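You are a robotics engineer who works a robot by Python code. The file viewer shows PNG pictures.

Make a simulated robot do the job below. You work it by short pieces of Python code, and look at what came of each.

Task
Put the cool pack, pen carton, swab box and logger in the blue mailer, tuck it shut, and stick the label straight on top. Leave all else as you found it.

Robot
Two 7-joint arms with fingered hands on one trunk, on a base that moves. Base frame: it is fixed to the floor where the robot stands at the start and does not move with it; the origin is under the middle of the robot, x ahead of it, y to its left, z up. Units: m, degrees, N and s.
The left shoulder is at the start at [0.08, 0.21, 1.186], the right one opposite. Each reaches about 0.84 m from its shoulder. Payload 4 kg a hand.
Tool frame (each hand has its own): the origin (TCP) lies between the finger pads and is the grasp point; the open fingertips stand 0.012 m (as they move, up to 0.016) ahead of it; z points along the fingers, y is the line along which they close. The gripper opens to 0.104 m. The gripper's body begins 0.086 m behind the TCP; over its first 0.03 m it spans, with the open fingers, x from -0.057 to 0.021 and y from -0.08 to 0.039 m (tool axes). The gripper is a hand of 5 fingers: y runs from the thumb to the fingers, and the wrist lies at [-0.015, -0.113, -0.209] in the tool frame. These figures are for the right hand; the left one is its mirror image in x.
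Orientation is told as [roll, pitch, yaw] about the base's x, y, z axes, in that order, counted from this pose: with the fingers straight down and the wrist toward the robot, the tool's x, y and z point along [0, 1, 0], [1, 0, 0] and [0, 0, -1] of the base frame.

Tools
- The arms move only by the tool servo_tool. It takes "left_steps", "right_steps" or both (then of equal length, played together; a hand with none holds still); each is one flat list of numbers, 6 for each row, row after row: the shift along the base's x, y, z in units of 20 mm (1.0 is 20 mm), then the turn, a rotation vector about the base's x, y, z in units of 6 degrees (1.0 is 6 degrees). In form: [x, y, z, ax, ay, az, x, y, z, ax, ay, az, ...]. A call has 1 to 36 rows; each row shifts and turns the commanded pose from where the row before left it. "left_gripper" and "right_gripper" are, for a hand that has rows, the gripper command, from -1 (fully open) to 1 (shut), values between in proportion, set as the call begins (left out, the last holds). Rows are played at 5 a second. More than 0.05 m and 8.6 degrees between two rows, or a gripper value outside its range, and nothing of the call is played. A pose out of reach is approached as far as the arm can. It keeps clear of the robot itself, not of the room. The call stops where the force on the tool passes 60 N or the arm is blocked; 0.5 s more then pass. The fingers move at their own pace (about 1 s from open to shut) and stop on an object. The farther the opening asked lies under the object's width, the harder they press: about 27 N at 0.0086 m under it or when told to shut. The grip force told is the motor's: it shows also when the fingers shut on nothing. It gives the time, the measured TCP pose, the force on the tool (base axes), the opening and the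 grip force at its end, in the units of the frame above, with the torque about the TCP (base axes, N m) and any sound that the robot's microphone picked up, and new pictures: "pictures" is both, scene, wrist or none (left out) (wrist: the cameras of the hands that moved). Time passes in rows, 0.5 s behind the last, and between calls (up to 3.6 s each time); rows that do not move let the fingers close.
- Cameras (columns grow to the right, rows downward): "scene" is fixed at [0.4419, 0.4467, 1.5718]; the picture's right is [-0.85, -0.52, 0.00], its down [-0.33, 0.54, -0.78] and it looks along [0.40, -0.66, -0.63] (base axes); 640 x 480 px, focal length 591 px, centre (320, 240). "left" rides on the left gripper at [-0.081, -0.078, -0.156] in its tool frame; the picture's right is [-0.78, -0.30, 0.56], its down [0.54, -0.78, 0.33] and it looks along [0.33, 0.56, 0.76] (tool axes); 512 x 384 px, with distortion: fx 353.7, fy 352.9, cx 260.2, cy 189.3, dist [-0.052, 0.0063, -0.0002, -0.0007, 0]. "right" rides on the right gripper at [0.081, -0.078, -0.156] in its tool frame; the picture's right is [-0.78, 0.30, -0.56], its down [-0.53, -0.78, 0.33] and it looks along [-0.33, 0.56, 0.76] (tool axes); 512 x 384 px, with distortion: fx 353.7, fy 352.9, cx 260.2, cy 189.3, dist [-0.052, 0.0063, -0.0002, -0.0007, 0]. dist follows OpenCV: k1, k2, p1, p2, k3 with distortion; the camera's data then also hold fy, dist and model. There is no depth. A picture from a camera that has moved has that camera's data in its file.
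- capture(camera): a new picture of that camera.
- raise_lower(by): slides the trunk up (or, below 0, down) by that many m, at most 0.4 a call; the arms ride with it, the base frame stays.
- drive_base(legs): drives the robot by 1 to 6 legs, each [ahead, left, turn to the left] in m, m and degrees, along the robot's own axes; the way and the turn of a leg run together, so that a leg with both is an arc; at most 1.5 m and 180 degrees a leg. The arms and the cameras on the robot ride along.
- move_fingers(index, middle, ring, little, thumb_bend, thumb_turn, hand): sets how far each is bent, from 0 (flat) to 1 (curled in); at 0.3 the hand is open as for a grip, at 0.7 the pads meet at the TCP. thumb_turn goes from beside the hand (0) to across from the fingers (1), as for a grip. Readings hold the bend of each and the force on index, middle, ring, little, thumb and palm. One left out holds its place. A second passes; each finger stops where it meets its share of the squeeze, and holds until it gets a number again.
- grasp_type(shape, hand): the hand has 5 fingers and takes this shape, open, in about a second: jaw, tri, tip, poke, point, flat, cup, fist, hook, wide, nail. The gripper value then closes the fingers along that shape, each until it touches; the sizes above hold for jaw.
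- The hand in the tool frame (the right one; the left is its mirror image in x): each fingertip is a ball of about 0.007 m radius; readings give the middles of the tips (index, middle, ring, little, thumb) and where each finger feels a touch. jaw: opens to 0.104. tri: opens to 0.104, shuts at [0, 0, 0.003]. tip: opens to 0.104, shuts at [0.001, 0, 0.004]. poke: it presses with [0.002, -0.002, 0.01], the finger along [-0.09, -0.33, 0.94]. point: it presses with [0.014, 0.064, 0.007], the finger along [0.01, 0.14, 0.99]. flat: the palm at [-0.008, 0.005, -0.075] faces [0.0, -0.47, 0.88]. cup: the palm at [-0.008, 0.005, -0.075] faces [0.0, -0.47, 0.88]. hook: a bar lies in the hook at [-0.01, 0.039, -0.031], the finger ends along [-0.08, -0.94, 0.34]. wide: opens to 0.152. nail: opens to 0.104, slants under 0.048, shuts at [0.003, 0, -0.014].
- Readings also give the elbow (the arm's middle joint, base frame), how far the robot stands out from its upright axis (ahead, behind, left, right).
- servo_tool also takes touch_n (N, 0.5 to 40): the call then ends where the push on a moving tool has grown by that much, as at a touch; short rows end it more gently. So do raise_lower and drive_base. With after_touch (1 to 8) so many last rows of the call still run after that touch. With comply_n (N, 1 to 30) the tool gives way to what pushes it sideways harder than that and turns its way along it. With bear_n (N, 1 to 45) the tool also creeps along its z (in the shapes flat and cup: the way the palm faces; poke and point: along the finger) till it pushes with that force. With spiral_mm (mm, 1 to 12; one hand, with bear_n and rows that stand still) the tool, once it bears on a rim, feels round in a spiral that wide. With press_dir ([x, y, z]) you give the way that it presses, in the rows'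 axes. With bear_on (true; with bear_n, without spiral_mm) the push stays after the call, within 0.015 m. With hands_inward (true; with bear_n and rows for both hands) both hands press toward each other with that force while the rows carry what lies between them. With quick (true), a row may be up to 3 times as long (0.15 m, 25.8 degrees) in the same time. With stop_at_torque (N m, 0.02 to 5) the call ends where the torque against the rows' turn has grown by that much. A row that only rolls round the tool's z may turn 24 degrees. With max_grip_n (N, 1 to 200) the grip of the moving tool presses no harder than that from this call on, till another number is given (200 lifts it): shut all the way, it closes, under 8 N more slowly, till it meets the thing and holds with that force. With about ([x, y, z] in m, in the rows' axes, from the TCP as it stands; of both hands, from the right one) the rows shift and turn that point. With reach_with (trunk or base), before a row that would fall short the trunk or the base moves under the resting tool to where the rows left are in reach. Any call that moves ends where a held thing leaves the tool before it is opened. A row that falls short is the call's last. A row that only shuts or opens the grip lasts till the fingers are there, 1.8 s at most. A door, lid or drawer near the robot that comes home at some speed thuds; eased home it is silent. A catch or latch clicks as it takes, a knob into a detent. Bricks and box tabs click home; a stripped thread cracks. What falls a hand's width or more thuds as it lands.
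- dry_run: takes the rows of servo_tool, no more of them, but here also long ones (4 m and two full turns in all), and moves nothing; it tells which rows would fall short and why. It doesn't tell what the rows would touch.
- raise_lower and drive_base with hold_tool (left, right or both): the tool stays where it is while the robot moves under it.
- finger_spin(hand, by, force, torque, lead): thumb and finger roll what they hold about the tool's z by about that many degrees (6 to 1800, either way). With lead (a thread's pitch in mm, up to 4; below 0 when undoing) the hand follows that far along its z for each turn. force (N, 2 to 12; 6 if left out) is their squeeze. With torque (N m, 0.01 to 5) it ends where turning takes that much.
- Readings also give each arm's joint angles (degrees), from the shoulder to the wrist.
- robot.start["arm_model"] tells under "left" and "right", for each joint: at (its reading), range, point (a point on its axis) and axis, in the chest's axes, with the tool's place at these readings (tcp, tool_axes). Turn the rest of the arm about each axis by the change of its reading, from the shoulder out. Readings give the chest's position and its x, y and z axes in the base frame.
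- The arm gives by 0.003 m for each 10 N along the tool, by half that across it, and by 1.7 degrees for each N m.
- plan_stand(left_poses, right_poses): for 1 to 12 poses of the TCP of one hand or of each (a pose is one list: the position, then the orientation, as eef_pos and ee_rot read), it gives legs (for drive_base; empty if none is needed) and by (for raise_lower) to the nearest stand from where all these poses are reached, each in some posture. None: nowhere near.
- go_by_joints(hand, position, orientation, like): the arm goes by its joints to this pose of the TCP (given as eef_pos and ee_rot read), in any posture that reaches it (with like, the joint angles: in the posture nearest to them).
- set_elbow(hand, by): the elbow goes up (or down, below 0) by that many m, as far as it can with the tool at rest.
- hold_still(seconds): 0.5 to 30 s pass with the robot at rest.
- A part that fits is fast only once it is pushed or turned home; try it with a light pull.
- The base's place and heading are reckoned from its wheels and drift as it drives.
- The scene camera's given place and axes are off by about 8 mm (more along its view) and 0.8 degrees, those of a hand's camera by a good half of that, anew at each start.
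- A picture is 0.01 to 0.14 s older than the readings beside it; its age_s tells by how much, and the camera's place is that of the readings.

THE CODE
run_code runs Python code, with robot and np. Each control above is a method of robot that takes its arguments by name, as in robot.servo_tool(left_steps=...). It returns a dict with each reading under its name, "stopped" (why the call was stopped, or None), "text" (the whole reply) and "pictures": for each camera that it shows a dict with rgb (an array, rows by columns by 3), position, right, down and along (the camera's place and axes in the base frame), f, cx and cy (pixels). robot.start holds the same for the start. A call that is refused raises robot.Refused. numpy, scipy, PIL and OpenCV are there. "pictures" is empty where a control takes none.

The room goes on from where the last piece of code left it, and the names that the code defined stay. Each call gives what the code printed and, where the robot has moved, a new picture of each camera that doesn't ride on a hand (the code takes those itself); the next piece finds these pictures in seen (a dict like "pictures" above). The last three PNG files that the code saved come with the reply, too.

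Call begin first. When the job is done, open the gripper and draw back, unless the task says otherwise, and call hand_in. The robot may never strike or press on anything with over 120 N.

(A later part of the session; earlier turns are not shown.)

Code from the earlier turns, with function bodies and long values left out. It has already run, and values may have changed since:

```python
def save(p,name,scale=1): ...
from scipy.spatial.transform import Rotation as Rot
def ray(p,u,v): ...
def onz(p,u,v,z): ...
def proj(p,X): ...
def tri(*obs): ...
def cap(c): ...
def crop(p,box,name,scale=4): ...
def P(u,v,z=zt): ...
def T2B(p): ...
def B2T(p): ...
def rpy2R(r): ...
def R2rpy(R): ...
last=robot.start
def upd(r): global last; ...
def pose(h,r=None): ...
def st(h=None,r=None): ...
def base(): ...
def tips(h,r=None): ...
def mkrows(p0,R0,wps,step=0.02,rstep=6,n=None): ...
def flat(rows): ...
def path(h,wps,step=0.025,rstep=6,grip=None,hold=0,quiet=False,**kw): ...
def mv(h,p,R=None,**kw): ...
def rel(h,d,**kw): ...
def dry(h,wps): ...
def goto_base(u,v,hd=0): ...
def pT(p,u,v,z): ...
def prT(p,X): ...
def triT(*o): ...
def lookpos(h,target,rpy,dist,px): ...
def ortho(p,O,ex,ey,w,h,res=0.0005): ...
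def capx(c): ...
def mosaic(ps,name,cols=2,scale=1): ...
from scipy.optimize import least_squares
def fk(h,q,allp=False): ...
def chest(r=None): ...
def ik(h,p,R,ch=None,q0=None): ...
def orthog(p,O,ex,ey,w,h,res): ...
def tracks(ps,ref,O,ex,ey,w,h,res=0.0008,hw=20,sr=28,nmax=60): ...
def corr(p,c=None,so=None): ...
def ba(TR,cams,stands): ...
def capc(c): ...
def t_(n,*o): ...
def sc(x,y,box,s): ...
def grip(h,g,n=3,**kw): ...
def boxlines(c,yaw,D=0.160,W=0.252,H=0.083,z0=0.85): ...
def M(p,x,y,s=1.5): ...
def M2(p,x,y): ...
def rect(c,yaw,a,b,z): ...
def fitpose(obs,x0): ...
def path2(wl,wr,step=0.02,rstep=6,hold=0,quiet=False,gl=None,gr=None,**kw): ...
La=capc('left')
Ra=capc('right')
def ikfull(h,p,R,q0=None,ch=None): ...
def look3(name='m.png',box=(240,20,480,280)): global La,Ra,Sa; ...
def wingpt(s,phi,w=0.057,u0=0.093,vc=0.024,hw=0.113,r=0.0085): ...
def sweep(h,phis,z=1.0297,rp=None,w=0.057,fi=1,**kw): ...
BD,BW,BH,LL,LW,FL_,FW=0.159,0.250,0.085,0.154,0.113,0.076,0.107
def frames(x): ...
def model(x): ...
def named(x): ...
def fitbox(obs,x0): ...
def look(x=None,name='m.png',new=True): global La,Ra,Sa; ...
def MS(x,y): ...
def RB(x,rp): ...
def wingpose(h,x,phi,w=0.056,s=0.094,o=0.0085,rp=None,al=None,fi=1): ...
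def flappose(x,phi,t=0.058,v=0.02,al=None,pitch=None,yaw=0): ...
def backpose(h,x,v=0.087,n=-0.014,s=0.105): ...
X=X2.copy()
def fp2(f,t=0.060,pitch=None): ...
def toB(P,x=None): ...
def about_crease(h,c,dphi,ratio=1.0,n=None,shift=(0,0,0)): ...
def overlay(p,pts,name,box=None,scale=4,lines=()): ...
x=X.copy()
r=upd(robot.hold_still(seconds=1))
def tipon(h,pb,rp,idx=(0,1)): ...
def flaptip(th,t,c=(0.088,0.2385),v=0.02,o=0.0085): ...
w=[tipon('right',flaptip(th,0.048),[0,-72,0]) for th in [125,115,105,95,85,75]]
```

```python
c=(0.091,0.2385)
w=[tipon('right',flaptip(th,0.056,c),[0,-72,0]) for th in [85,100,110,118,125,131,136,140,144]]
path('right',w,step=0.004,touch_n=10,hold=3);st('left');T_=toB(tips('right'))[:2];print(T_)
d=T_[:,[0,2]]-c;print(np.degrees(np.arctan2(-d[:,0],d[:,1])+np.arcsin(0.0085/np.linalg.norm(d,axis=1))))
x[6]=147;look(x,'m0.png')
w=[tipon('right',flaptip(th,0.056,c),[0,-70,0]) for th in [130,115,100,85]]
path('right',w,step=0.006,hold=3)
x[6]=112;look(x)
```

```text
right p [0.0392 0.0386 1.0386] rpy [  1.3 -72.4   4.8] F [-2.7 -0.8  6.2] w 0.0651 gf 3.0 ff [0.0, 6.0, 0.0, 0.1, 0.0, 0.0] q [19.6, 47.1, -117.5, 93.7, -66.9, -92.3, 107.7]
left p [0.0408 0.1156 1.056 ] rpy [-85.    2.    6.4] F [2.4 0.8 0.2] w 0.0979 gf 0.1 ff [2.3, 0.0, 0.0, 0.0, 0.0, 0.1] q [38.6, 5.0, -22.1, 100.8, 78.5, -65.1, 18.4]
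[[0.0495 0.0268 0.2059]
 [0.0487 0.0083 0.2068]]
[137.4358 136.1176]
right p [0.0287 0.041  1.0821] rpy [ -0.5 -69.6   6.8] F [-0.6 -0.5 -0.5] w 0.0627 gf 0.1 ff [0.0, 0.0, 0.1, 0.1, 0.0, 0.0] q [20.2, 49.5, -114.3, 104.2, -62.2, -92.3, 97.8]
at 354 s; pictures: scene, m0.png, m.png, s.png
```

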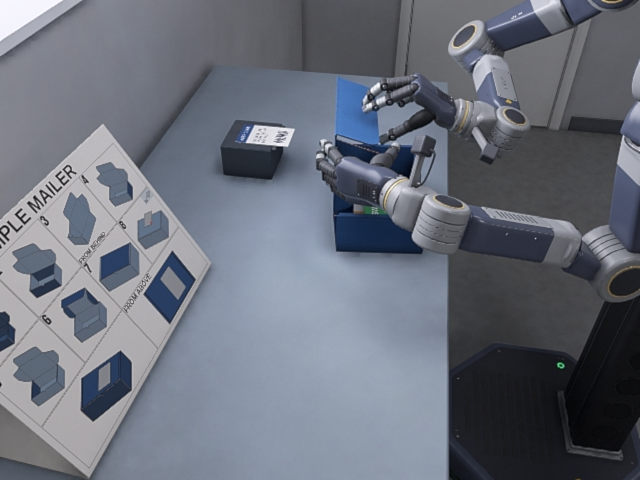

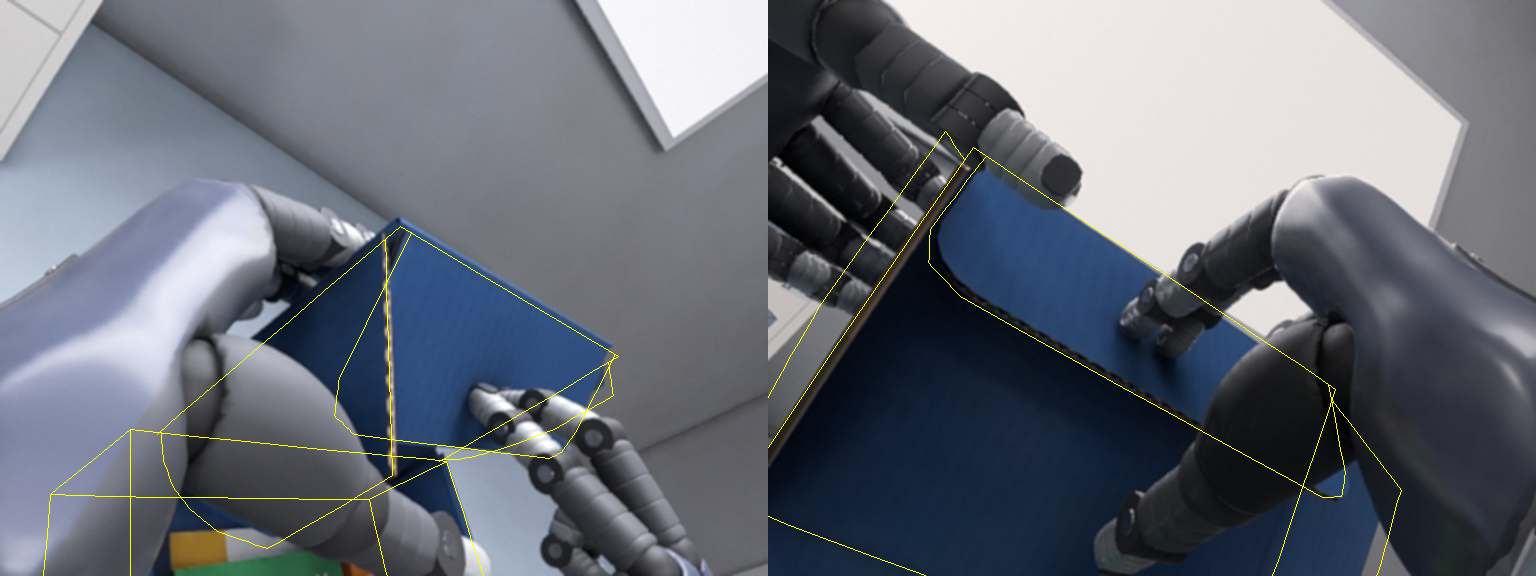

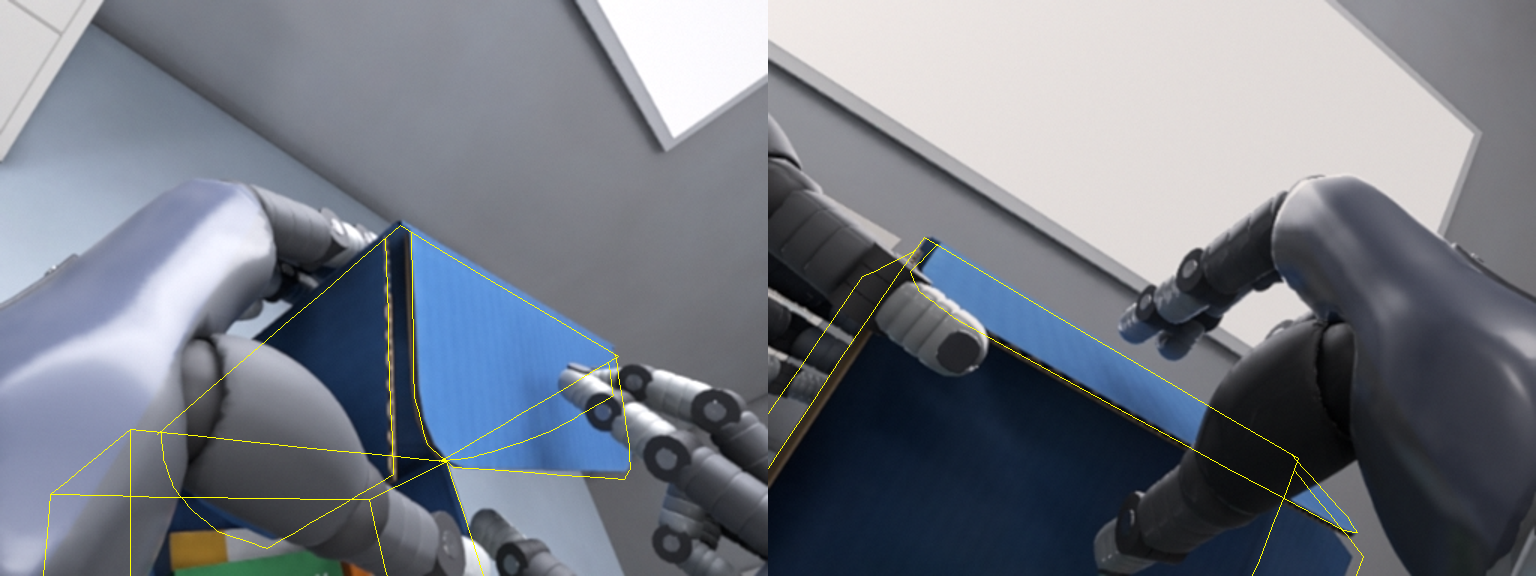

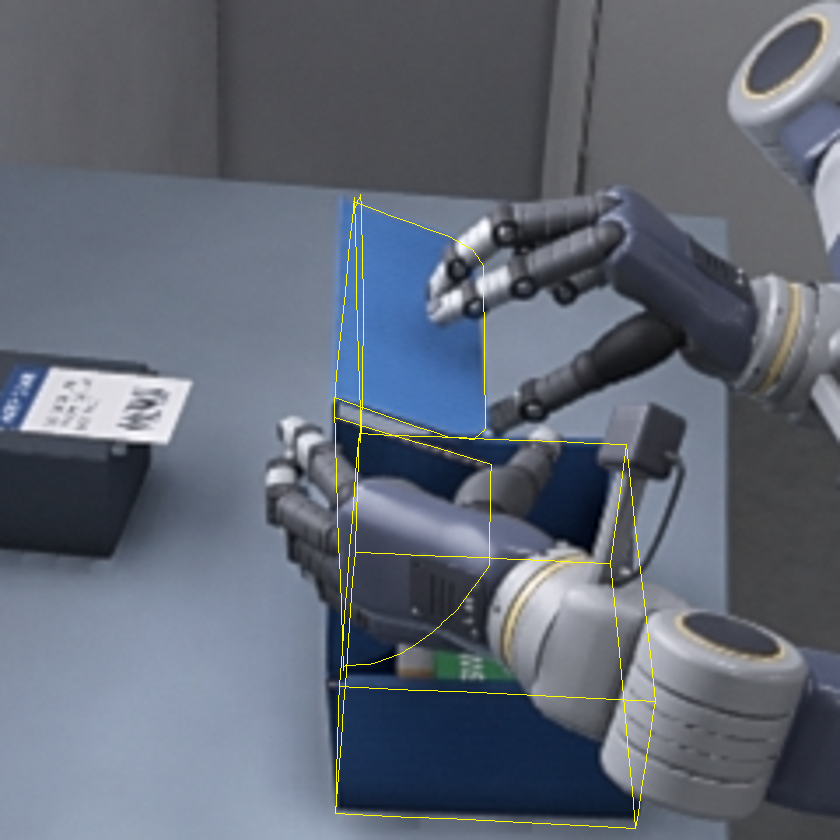

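```python
Bx=frames(X)[0]
path('right',[(Bx(-0.06,0.0,0.25),RB(X,[0,-60,0])),([-0.098,-0.18,1.10],[15,-30,25])],step=0.02,rstep=5)
upd(robot.grasp_type(shape='jaw',hand='right'));upd(robot.hold_still(seconds=0.5))
look(None)
```

```text
right p [-0.0733 -0.062   1.0989] rpy [  5.1 -47.9  13.4] F [ 0.2  0.  -0.5] w 0.0627 gf 0.1 ff [0.0, 0.0, 0.0, 0.1, 0.0, 0.0] q [57.7, 67.0, -136.9, 144.2, -46.7, -80.6, 97.1]
at 360 s; pictures: scene, m.png, s.png
```

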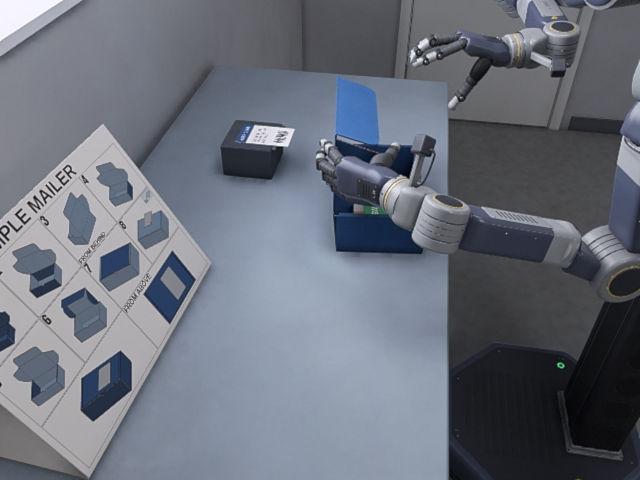

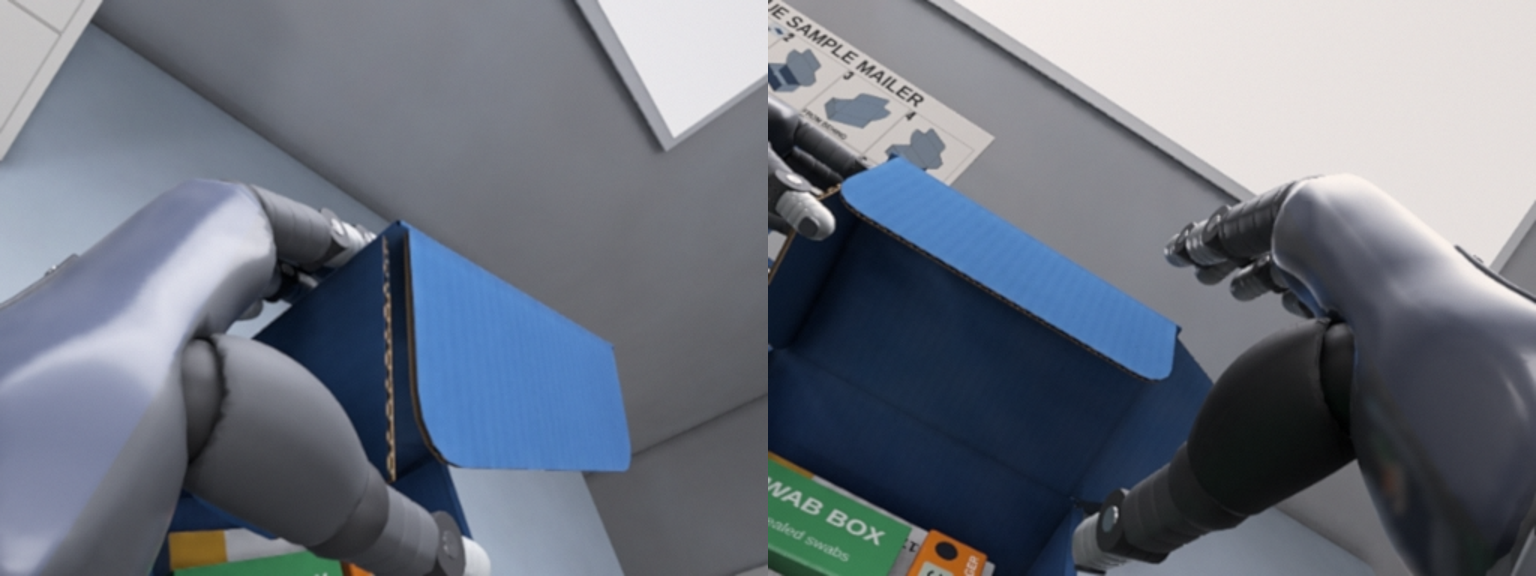

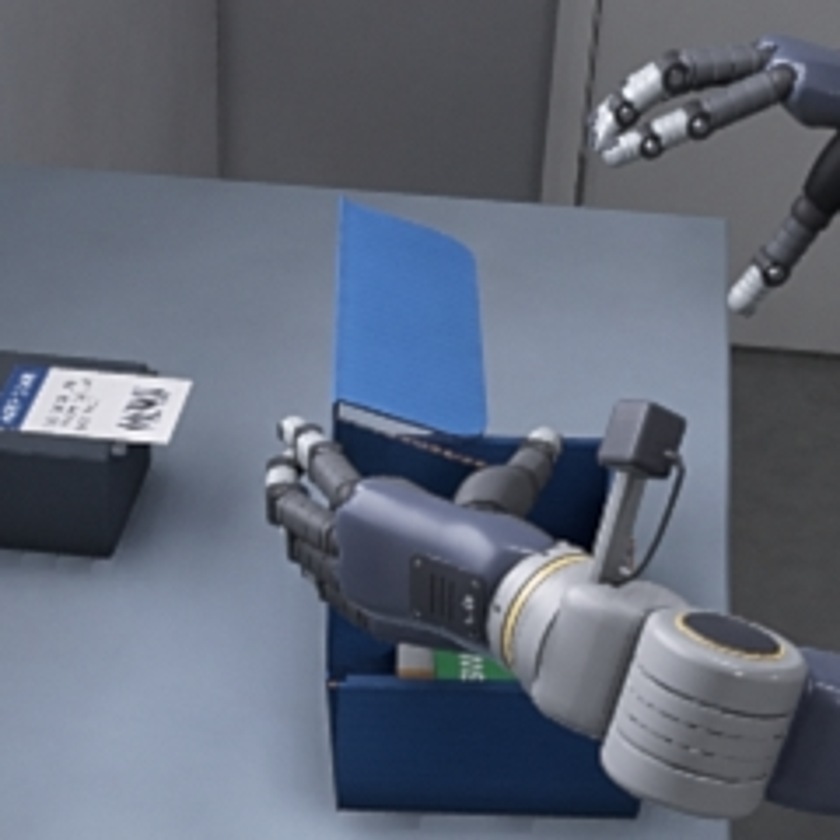

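```python
dry('right',[([-0.06,-0.09,1.05],[0,-20,20]),([-0.05,-0.20,1.04],[10,-10,35])])
path('right',[([-0.06,-0.09,1.05],[0,-20,20]),([-0.05,-0.20,1.04],[10,-10,35])],step=0.015,rstep=4,hold=1)
print(B2T(last['right_elbow']))
r=upd(robot.set_elbow(hand='right',by=-0.15));st('right');print(B2T(last['right_elbow']))
look(None)
```

```text
right hand would fall short: row 1, 2, 3, 4, 5, 6, 7 (row 1: the arm would meet the robot's body; short by 0.013 m and 6.0 degrees; another posture of the arm reaches the last pose; with reach_with the robot looks for a place from which the rows are in reach)
right fingertips at the last pose, as now bent (base frame): [[0.904, -0.593, 1.047], [0.919, -0.6, 1.043], [0.934, -0.61, 1.044], [0.946, -0.625, 1.059], [0.846, -0.694, 1.027]]
right p [-0.0731 -0.0619  1.0969] rpy [  4.6 -46.9  13.9] F [ 1.   0.  -0.4] w 0.0975 gf 0.1 ff [0.0, 0.1, 0.1, 0.0, 0.0, 0.1] q [57.5, 67.2, -135.9, 144.4, -44.7, -80.4, 96.2]
[-0.2336 -0.4453  1.1642]
right p [-0.0734 -0.0614  1.097 ] rpy [  4.5 -47.   14. ] F [-0.2  0.3  1.3] w 0.0975 gf 0.1 ff [0.0, 0.1, 0.1, 0.0, 0.1, 0.1] q [97.1, 40.4, -147.1, 144.1, -45.2, -50.7, 65.0]
[-0.41   -0.4027  1.0507]
at 365 s; pictures: scene, m.png, s.png
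```

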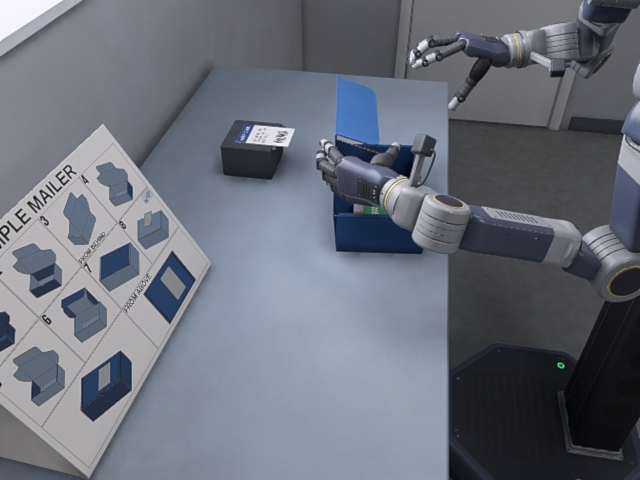

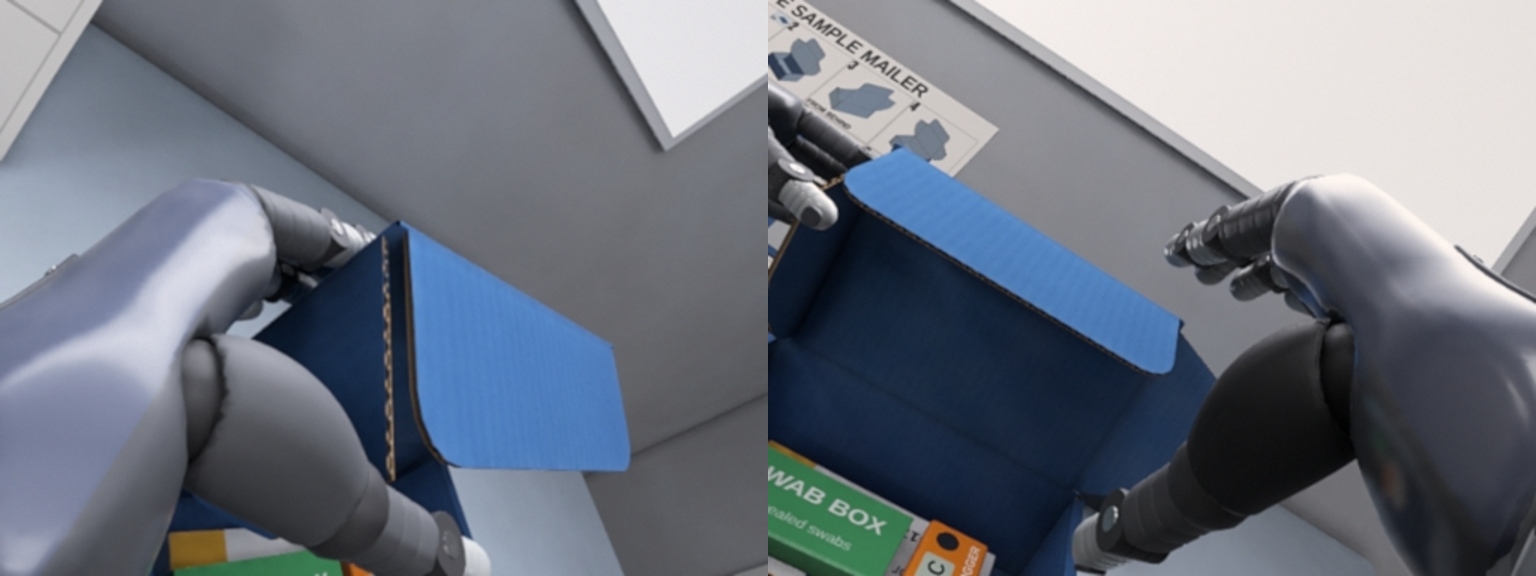

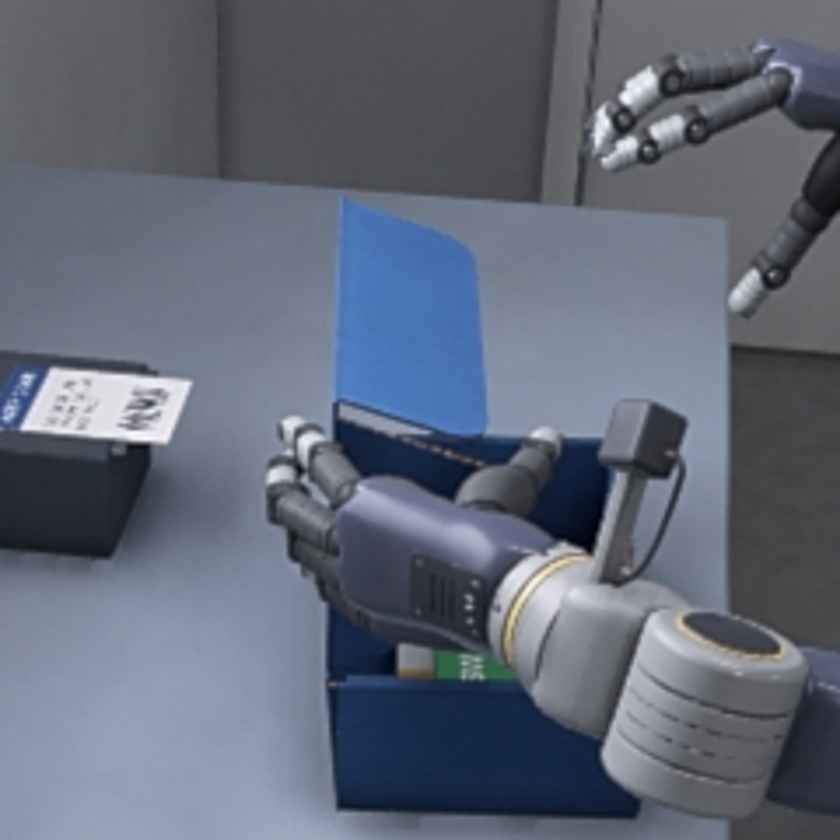

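```python
w=[([-0.06,-0.08,1.03],[4,-45,14]),([-0.05,-0.08,1.01],[0,-20,20]),([-0.04,-0.06,1.0],[0,-5,28])]
r=dry('right',w)
q=None
for p,rp in w:
    o=ikfull('right',p,rp,q);q=o[0];print(*o)
```

```text
every row is in reach
right fingertips at the last pose, as now bent (base frame): [[0.868, -0.464, 1.002], [0.883, -0.473, 1.001], [0.895, -0.485, 1.005], [0.904, -0.498, 1.024], [0.797, -0.557, 0.994]]
[  91.   51. -147.  133.  -56.  -48.   89.] 0.0 elbow [-0.39  -0.44   1.091] wrist [-0.272 -0.164  1.095]
[  61.   69. -116.  135.    4.  -63.   74.] 0.0 elbow [-0.254 -0.454  1.168] wrist [-0.214 -0.156  1.168]
[  48.   80. -103.  125.   38.  -60.   61.] 0.0 elbow [-0.192 -0.431  1.219] wrist [-0.151 -0.133  1.2  ]
at 367 s; pictures: scene
```

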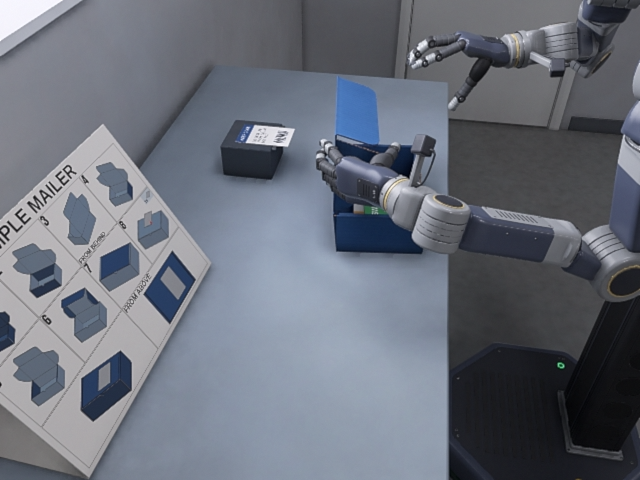

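```python
grip('right',0.6,n=2)
path('right',w,step=0.015,rstep=4,hold=1);print(B2T(last['right_elbow']))
r=upd(robot.set_elbow(hand='right',by=-0.18));st('right');print(B2T(last['right_elbow']))
mv('right',[-0.07,-0.19,1.05],[12,-18,35],hold=1)
look(None)
```

```text
right p [-0.0731 -0.0617  1.0965] rpy [  4.5 -46.9  13.9] F [ 0.3 -0.6 -0.4] w 0.02 gf 0.1 ff [0.0, 0.0, 0.1, 0.0, 0.0, 0.1] q [96.9, 40.6, -146.9, 144.1, -45.1, -50.6, 65.2]
right p [-0.0399 -0.0596  0.9999] rpy [ 0.1 -4.9 28.3] F [ 0.1  0.3 -0.3] w 0.0194 gf 0.0 ff [0.1, 0.1, 0.1, 0.0, 0.1, 0.0] q [49.9, 73.0, -100.1, 125.3, 37.0, -65.0, 55.2]
[-0.2034 -0.4296  1.1828]
right p [-0.0399 -0.06    1.    ] rpy [ 0.2 -4.9 28.1] F [-0.5  0.5  0.2] w 0.0194 gf 0.0 ff [0.0, 0.0, 0.0, 0.0, 0.0, 0.0] q [48.3, 31.5, -76.2, 125.4, 23.9, -86.9, 18.4]
[-0.2831 -0.3252  1.0075]
right p [-0.069  -0.1907  1.0504] rpy [ 12.  -18.2  34.7] F [ 0.2  0.6 -0.4] w 0.0194 gf 0.1 ff [0.0, 0.0, 0.1, 0.0, 0.0, 0.0] q [90.7, 27.8, -65.0, 124.0, 74.5, -88.2, -22.2]
at 378 s; pictures: scene, m.png, s.png
```

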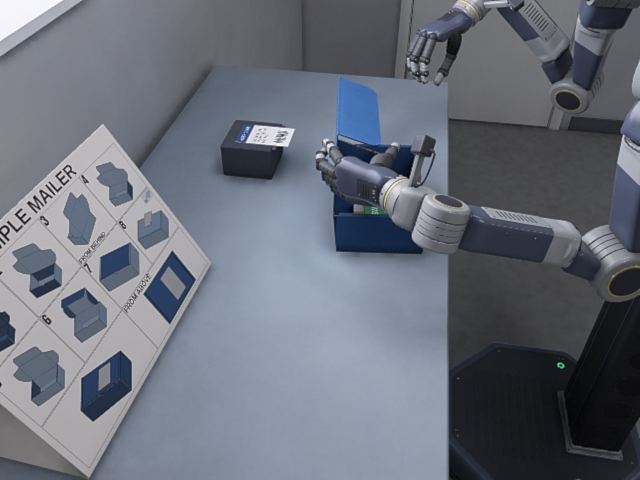

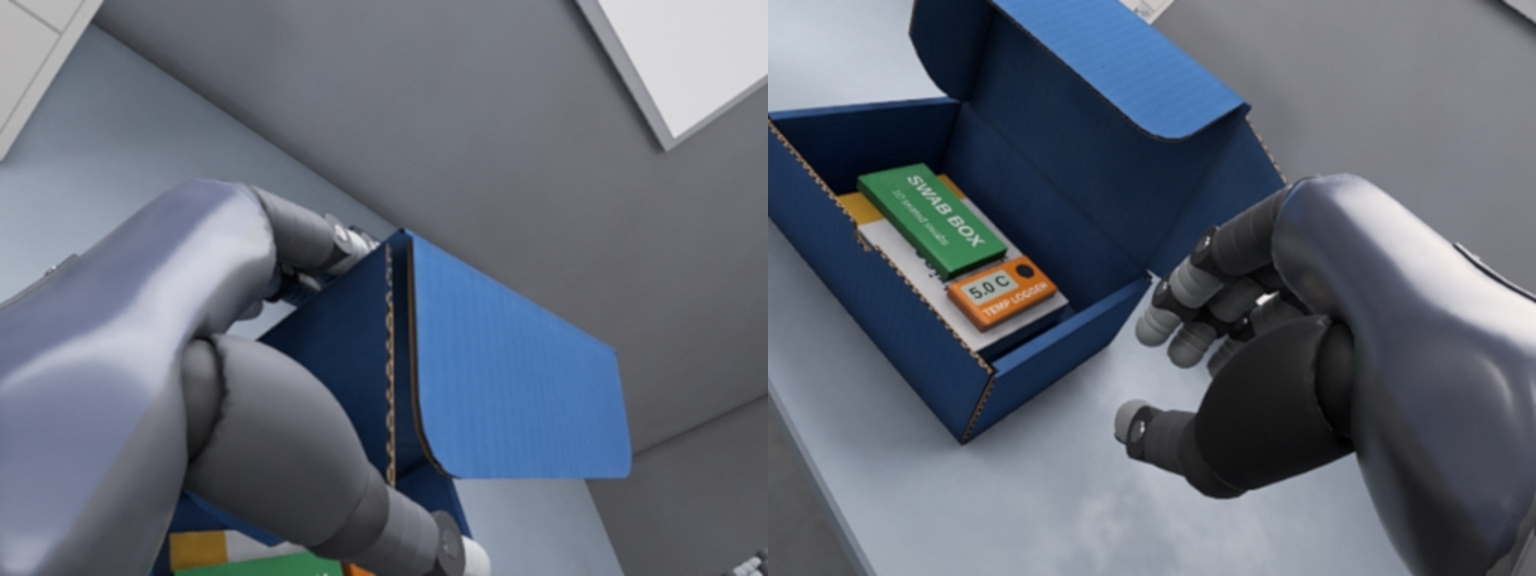

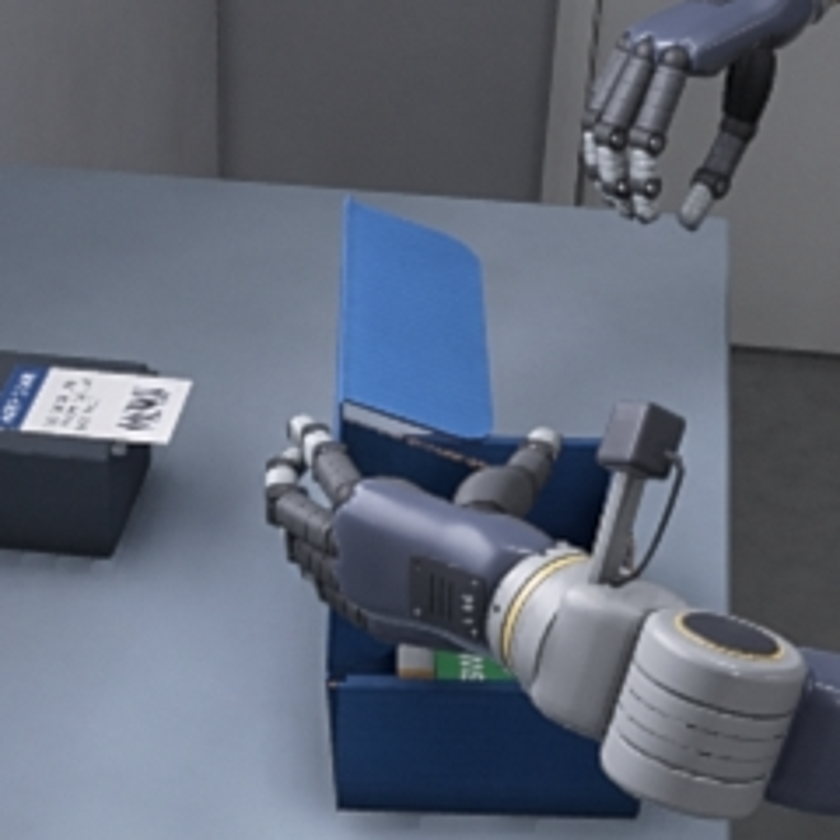

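```python
def frames(x):
    cu,cv,yaw,al,pl,pr,pf=x[:7];hb=x[7] if len(x)>7 else 0
    Rz=Rot.from_euler('z',yaw,degrees=True).as_matrix();c=np.array([cu,cv,0.85])
    Bx=lambda a,b,z:c+Rz@np.array([a,b,z])
    a=np.radians(al);es=np.array([-np.sin(a),0,np.cos(a)]);en=np.array([-np.cos(a),0,-np.sin(a)]);H=np.array([BD/2-0.0015+hb,0,0.086])
    Ld=lambda s,v,n=0:Bx(*(H+s*es+n*en+[0,v,0]))
    def Wg(sd,s,w,o=0):
        f=np.radians(pl if sd>0 else pr);return Ld(s,sd*(LW+w*np.cos(f)+o*np.sin(f)),w*np.sin(f)-o*np.cos(f))
    def Fp(t,v,o=0):
        f=np.radians(pf);return Ld(LL+t*np.cos(f)+o*np.sin(f),v,t*np.sin(f)-o*np.cos(f))
    return Bx,Ld,Wg,Fp
_named=named
def named(x):
    d=_named(x);Bx,Ld,Wg,Fp=frames(x);d['hingeL']=Ld(0,LW);d['hingeR']=Ld(0,-LW);return d
def fitbox(obs,x0,sc_=(.01,.01,5,20,20,20,20,0.003)):
    x0=np.array(x0,float);sc_=np.array(sc_)
    def f(x):
        d=named(x);return np.r_[np.concatenate([prT(p,d[n])-[u,v] for n,(p,u,v) in obs]),(x-x0)/sc_*0.3]
    s=least_squares(f,x0,x_scale=sc_,loss='soft_l1');print('fit',s.x,'res',s.fun[:-8].round(1));return s.x
X=fitbox([('BLb',MS(337,808)),('lidL',MS(341,402)),('lidR',MS(348,198)),('hingeL',MS(333,680)),('lidL',M(La,404,230)),('lidR',M(La,615,349)),('flapR',M(La,631,474)),('flapL',M(La,431,466)),('wingL',M(La,393,487)),('lidR',M(Ra,1249,104)),('FRb',M(Ra,963,444)),('FRt',M(Ra,998,374)),('BRb',M(Ra,1107,347)),('hingeL',M(Ra,964,98)),('flapR',M(Ra,1162,139)),('wingbL',M(Ra,910,36))],[0.007,0.02,7,0,88,0,110,0.005])
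look(X,new=False)
```

```text
fit [  0.0094   0.0175   7.8905   0.7295  90.1223   0.     109.3108   0.006 ] res [-0.6  1.4  0.   0.5  0.  -0.5 -0.9 -2.9 -0.5  0.5  1.3  1.1 -2.  -6.9  0.2 -7.4  0.4  0.5 -1.9 -0.2  1.2  1.9 -0.8  1.5  1.7 -1.4  1.   4.2 -1.5 -1.8 -4.2
  0. ]
at 378 s; pictures: m.png, s.png
```

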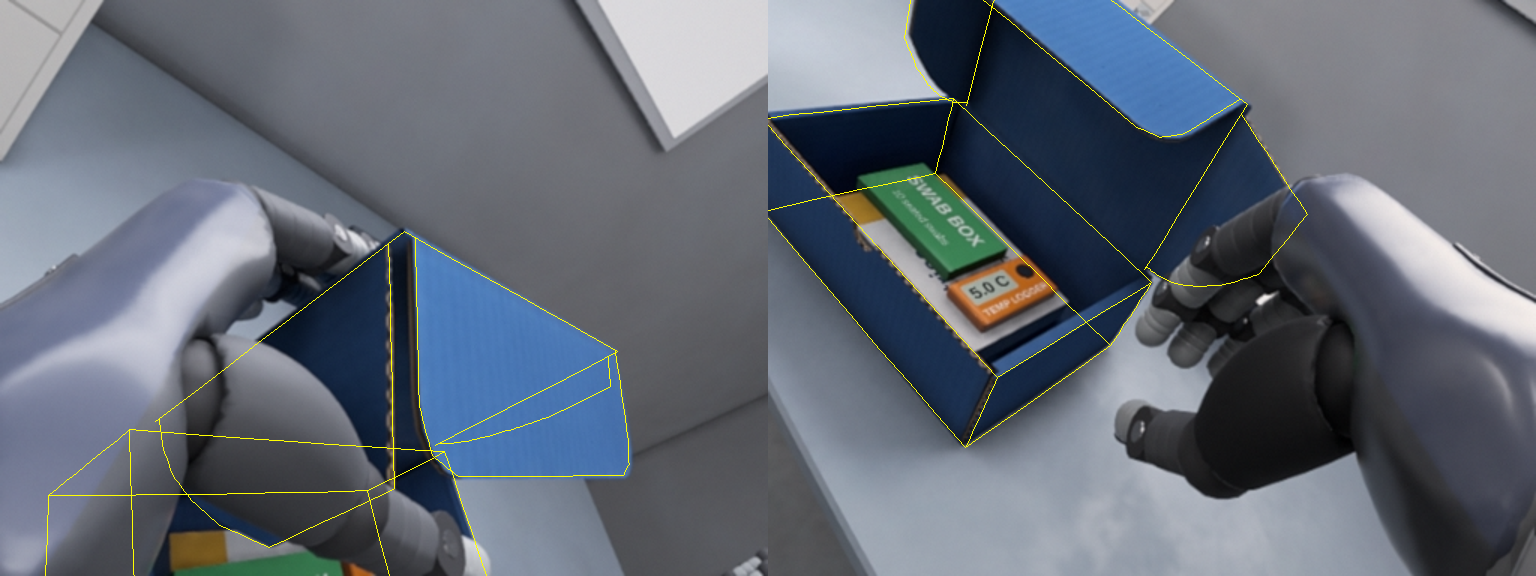

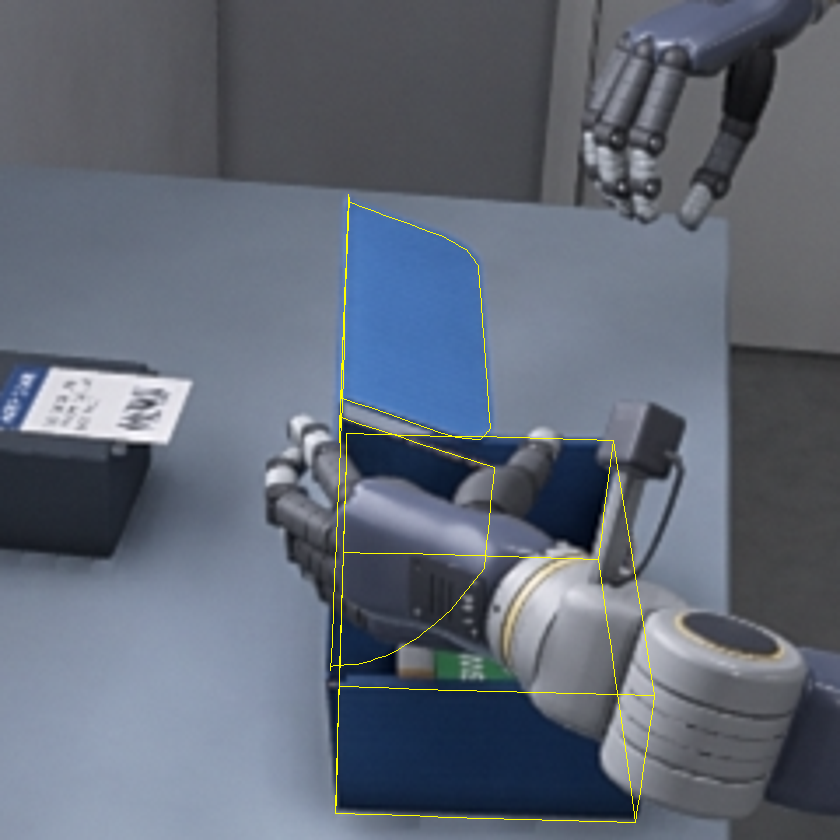

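```python
Bx,Ld,Wg,Fp=frames(X)
def holdbox(h,v=0.010,N=12):
    sd=1 if h=='right' else -1;Bx=frames(X)[0];R=RB(X,[0,0,25*sd])
    path(h,[(Bx(-0.065,v-0.03*sd,0.15),RB(X,[0,-8,25*sd])),(Bx(-0.035,v,0.115),R)],grip=0.6,quiet=True)
    r=path(h,[(Bx(-0.012,v,0.085),R),(Bx(-0.006,v,0.074),R)],step=0.006,touch_n=3,quiet=True)
    if r['stopped']: return
    mv(h,Bx(-0.006,v,0.057),R,step=0.002,touch_n=2,quiet=True)
    upd(robot.servo_tool(**{h+'_steps':[0]*6*8},bear_n=N,bear_on=True));st(h);print(toB(tips(h)))
holdbox('right')
print(toB(tips('left')))
def pinchpose(h,vt,n=0.045,s=0.092,yaw=-20):
    # thumb tip at lid coordinates (s, vt, n)
    sd=1 if h=='left' else -1;R=RB(X,Rot.from_euler('y',-X[3],degrees=True).as_matrix()@rpy2R([-86*sd,0,yaw*sd]))
    return frames(X)[1](s,sd*vt,n)-R@np.array([0,-0.0285,0.004]),R
p,R=pinchpose('left',0.128)
print(toB(p+R@np.array([0,0.0285,0.004])))
p0=p+R@np.array([0,-0.031,0])
mv('left',p0,R,step=0.004,rstep=3,touch_n=3);print(toB(tips('left')))
look(X)
```

```text
right p [0.0027 0.0255 0.9113] rpy [ 0.1  0.1 32.5] F [ 1.  -0.2  0.7] w 0.0194 gf 0.0 ff [0.0, 0.0, 0.0, 0.1, 0.1, 0.1] q [25.4, 32.7, -71.8, 100.7, 19.1, -74.3, 21.9]
STOPPED stopped in row 8 (right hand): the force on the tool changed by as much as was asked; the commanded pose now lies on the row's line, as far along as the tool got
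right p [0.0021 0.0275 0.9123] rpy [ 0.1 -0.3 32.6] F [-0.9  0.1 14.4] w 0.0193 gf 0.0 ff [4.3, 0.1, 0.1, 0.0, 9.5, 0.0] q [25.5, 32.5, -71.8, 100.3, 19.1, -73.5, 21.6]
[[ 0.0058  0.0231  0.0586]
 [ 0.0148  0.0087  0.0581]
 [ 0.0219 -0.0067  0.0627]
 [ 0.0313 -0.0193  0.0741]
 [-0.0226  0.0021  0.059 ]]
[[ 0.1042  0.0891  0.2097]
 [ 0.1024  0.0883  0.1924]
 [ 0.1027  0.0947  0.1765]
 [ 0.0998  0.1156  0.1626]
 [-0.0153  0.093   0.2079]]
[0.0914 0.1085 0.1781]
left p [0.029  0.1533 1.0288] rpy [-85.7  -0.7 -12.2] F [ 0.8 -0.7  0.7] w 0.0972 gf 0.1 ff [1.4, 0.0, 0.0, 0.0, 0.1, 0.0] q [40.9, 18.4, -19.9, 79.0, 92.8, -86.5, 3.4]
[[ 0.0902  0.1092  0.1858]
 [ 0.0926  0.1083  0.168 ]
 [ 0.0956  0.1139  0.1521]
 [ 0.1001  0.1342  0.1378]
 [-0.0179  0.1509  0.1777]]
at 393 s; pictures: scene, m.png, s.png
```

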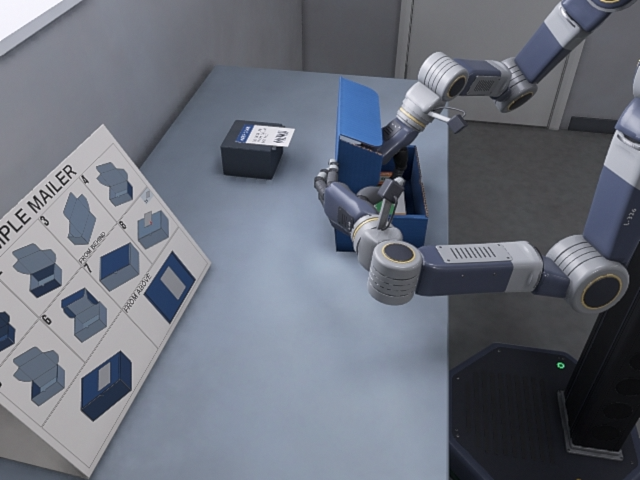

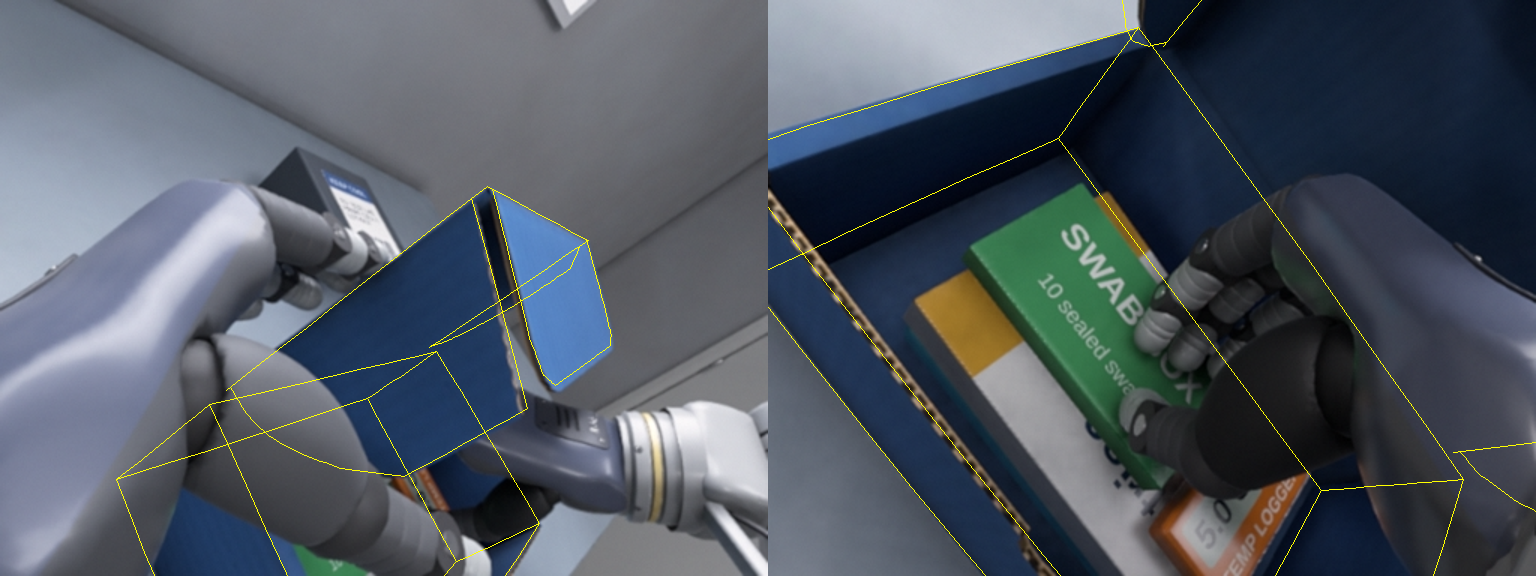

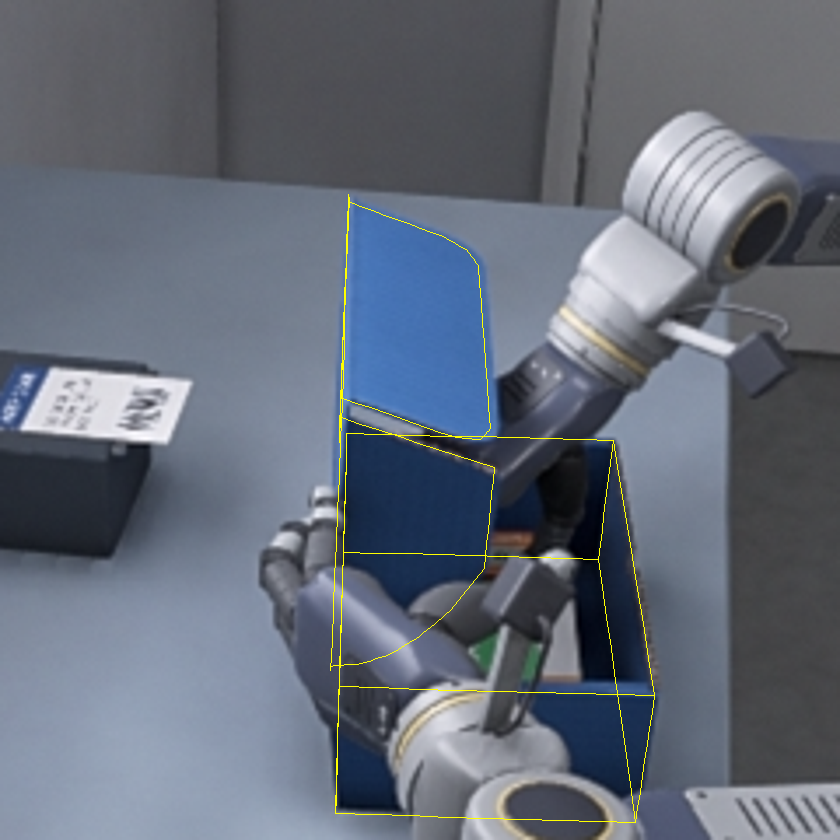

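```python
upd(robot.move_fingers(hand='left',thumb_bend=0.72));upd(robot.hold_still(seconds=0.6));print(toB(tips('left')))
def wingangle(h,uc):
    sd=1 if h=='left' else -1;t=toB(tips(h))[4];d=np.array([uc-t[0],sd*t[1]-LW])
    return np.degrees(np.arctan2(d[0],d[1])+np.arcsin(0.0095/np.linalg.norm(d))),np.linalg.norm(d)
def relB(h,d,**kw): return rel(h,Rot.from_euler('z',X[2],degrees=True).apply(d),**kw)
relB('left',[0.002,-0.025,0],step=0.003,touch_n=7,hold=2);print(toB(tips('left')),wingangle('left',0.084))
x=X.copy();x[4]=110;look(x)
```

```text
[[0.0902 0.1095 0.1847]
 [0.0927 0.1087 0.1669]
 [0.0956 0.1142 0.151 ]
 [0.1001 0.1345 0.1367]
 [0.035  0.1321 0.1843]]
left p [0.0332 0.1289 1.0268] rpy [-85.7  -0.6 -12.1] F [ 0.2  1.  -0.2] w 0.0387 gf 0.9 ff [1.6, 0.0, 0.0, 0.0, 1.0, 0.1] q [38.0, 17.5, -20.8, 80.1, 92.2, -82.5, 3.8]
[[0.091  0.0845 0.1837]
 [0.0935 0.0837 0.1659]
 [0.0964 0.0892 0.15  ]
 [0.1009 0.1095 0.1357]
 [0.0422 0.1082 0.181 ]] (np.float64(109.58528701277727), np.float64(0.04204725350025116))
at 398 s; pictures: scene, m.png, s.png
```

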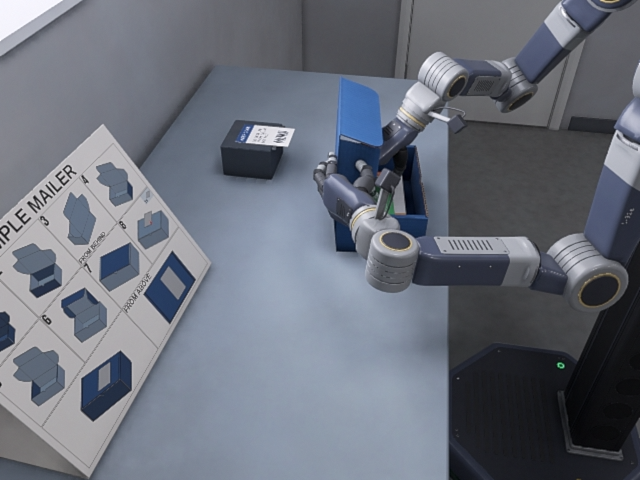

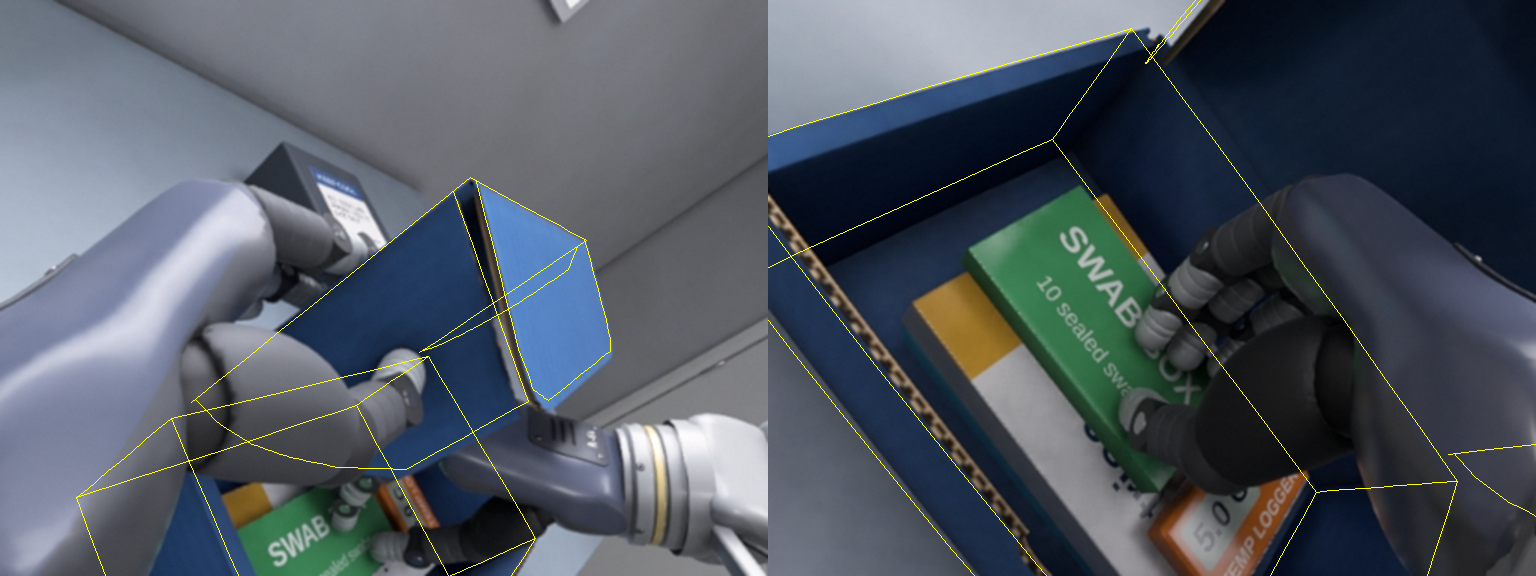

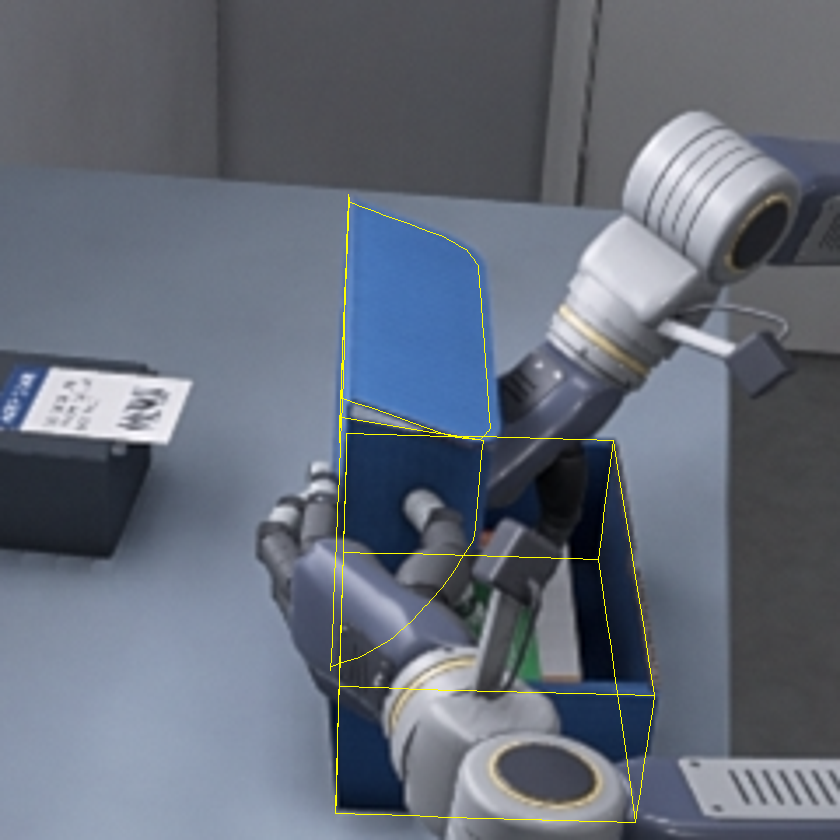

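```python
relB('left',[0.0,-0.021,0],step=0.003,touch_n=7,hold=4);print(toB(tips('left')),wingangle('left',0.084))
x[4]=132;look(x,'m0.png')
relB('left',[0.001,0.04,0],step=0.005,hold=3);print(toB(tips('left')),wingangle('left',0.084))
x[4]=98;look(x)
```

```text
left p [0.0367 0.1094 1.0277] rpy [-85.7  -0.6 -12.2] F [1.4 2.7 0.1] w 0.0484 gf 1.7 ff [1.9, 0.0, 0.1, 0.0, 1.3, 0.0] q [35.6, 16.7, -21.7, 81.0, 91.8, -79.3, 4.1]
[[0.0917 0.0647 0.1846]
 [0.0942 0.0638 0.1668]
 [0.0971 0.0694 0.1509]
 [0.1016 0.0897 0.1366]
 [0.0332 0.0882 0.1785]] (np.float64(125.66804530893631), np.float64(0.05651244946705684))
left p [0.0343 0.1377 1.0285] rpy [-85.7  -0.6 -12.1] F [ 0.  -0.2  0.2] w 0.0429 gf 0.6 ff [0.8, 0.0, 0.1, 0.0, 0.5, 0.0] q [38.2, 18.1, -19.8, 79.4, 92.3, -83.8, 3.7]
STOPPED stopped in row 8 (left hand): the held thing left the tool; the commanded pose is now the measured one
[[0.0933 0.0931 0.1854]
 [0.0957 0.0923 0.1676]
 [0.0987 0.0978 0.1517]
 [0.1032 0.1182 0.1374]
 [0.0392 0.116  0.1818]] (np.float64(98.3256487957505), np.float64(0.04489272445464298))
at 403 s; pictures: scene, m0.png, m.png, s.png
```

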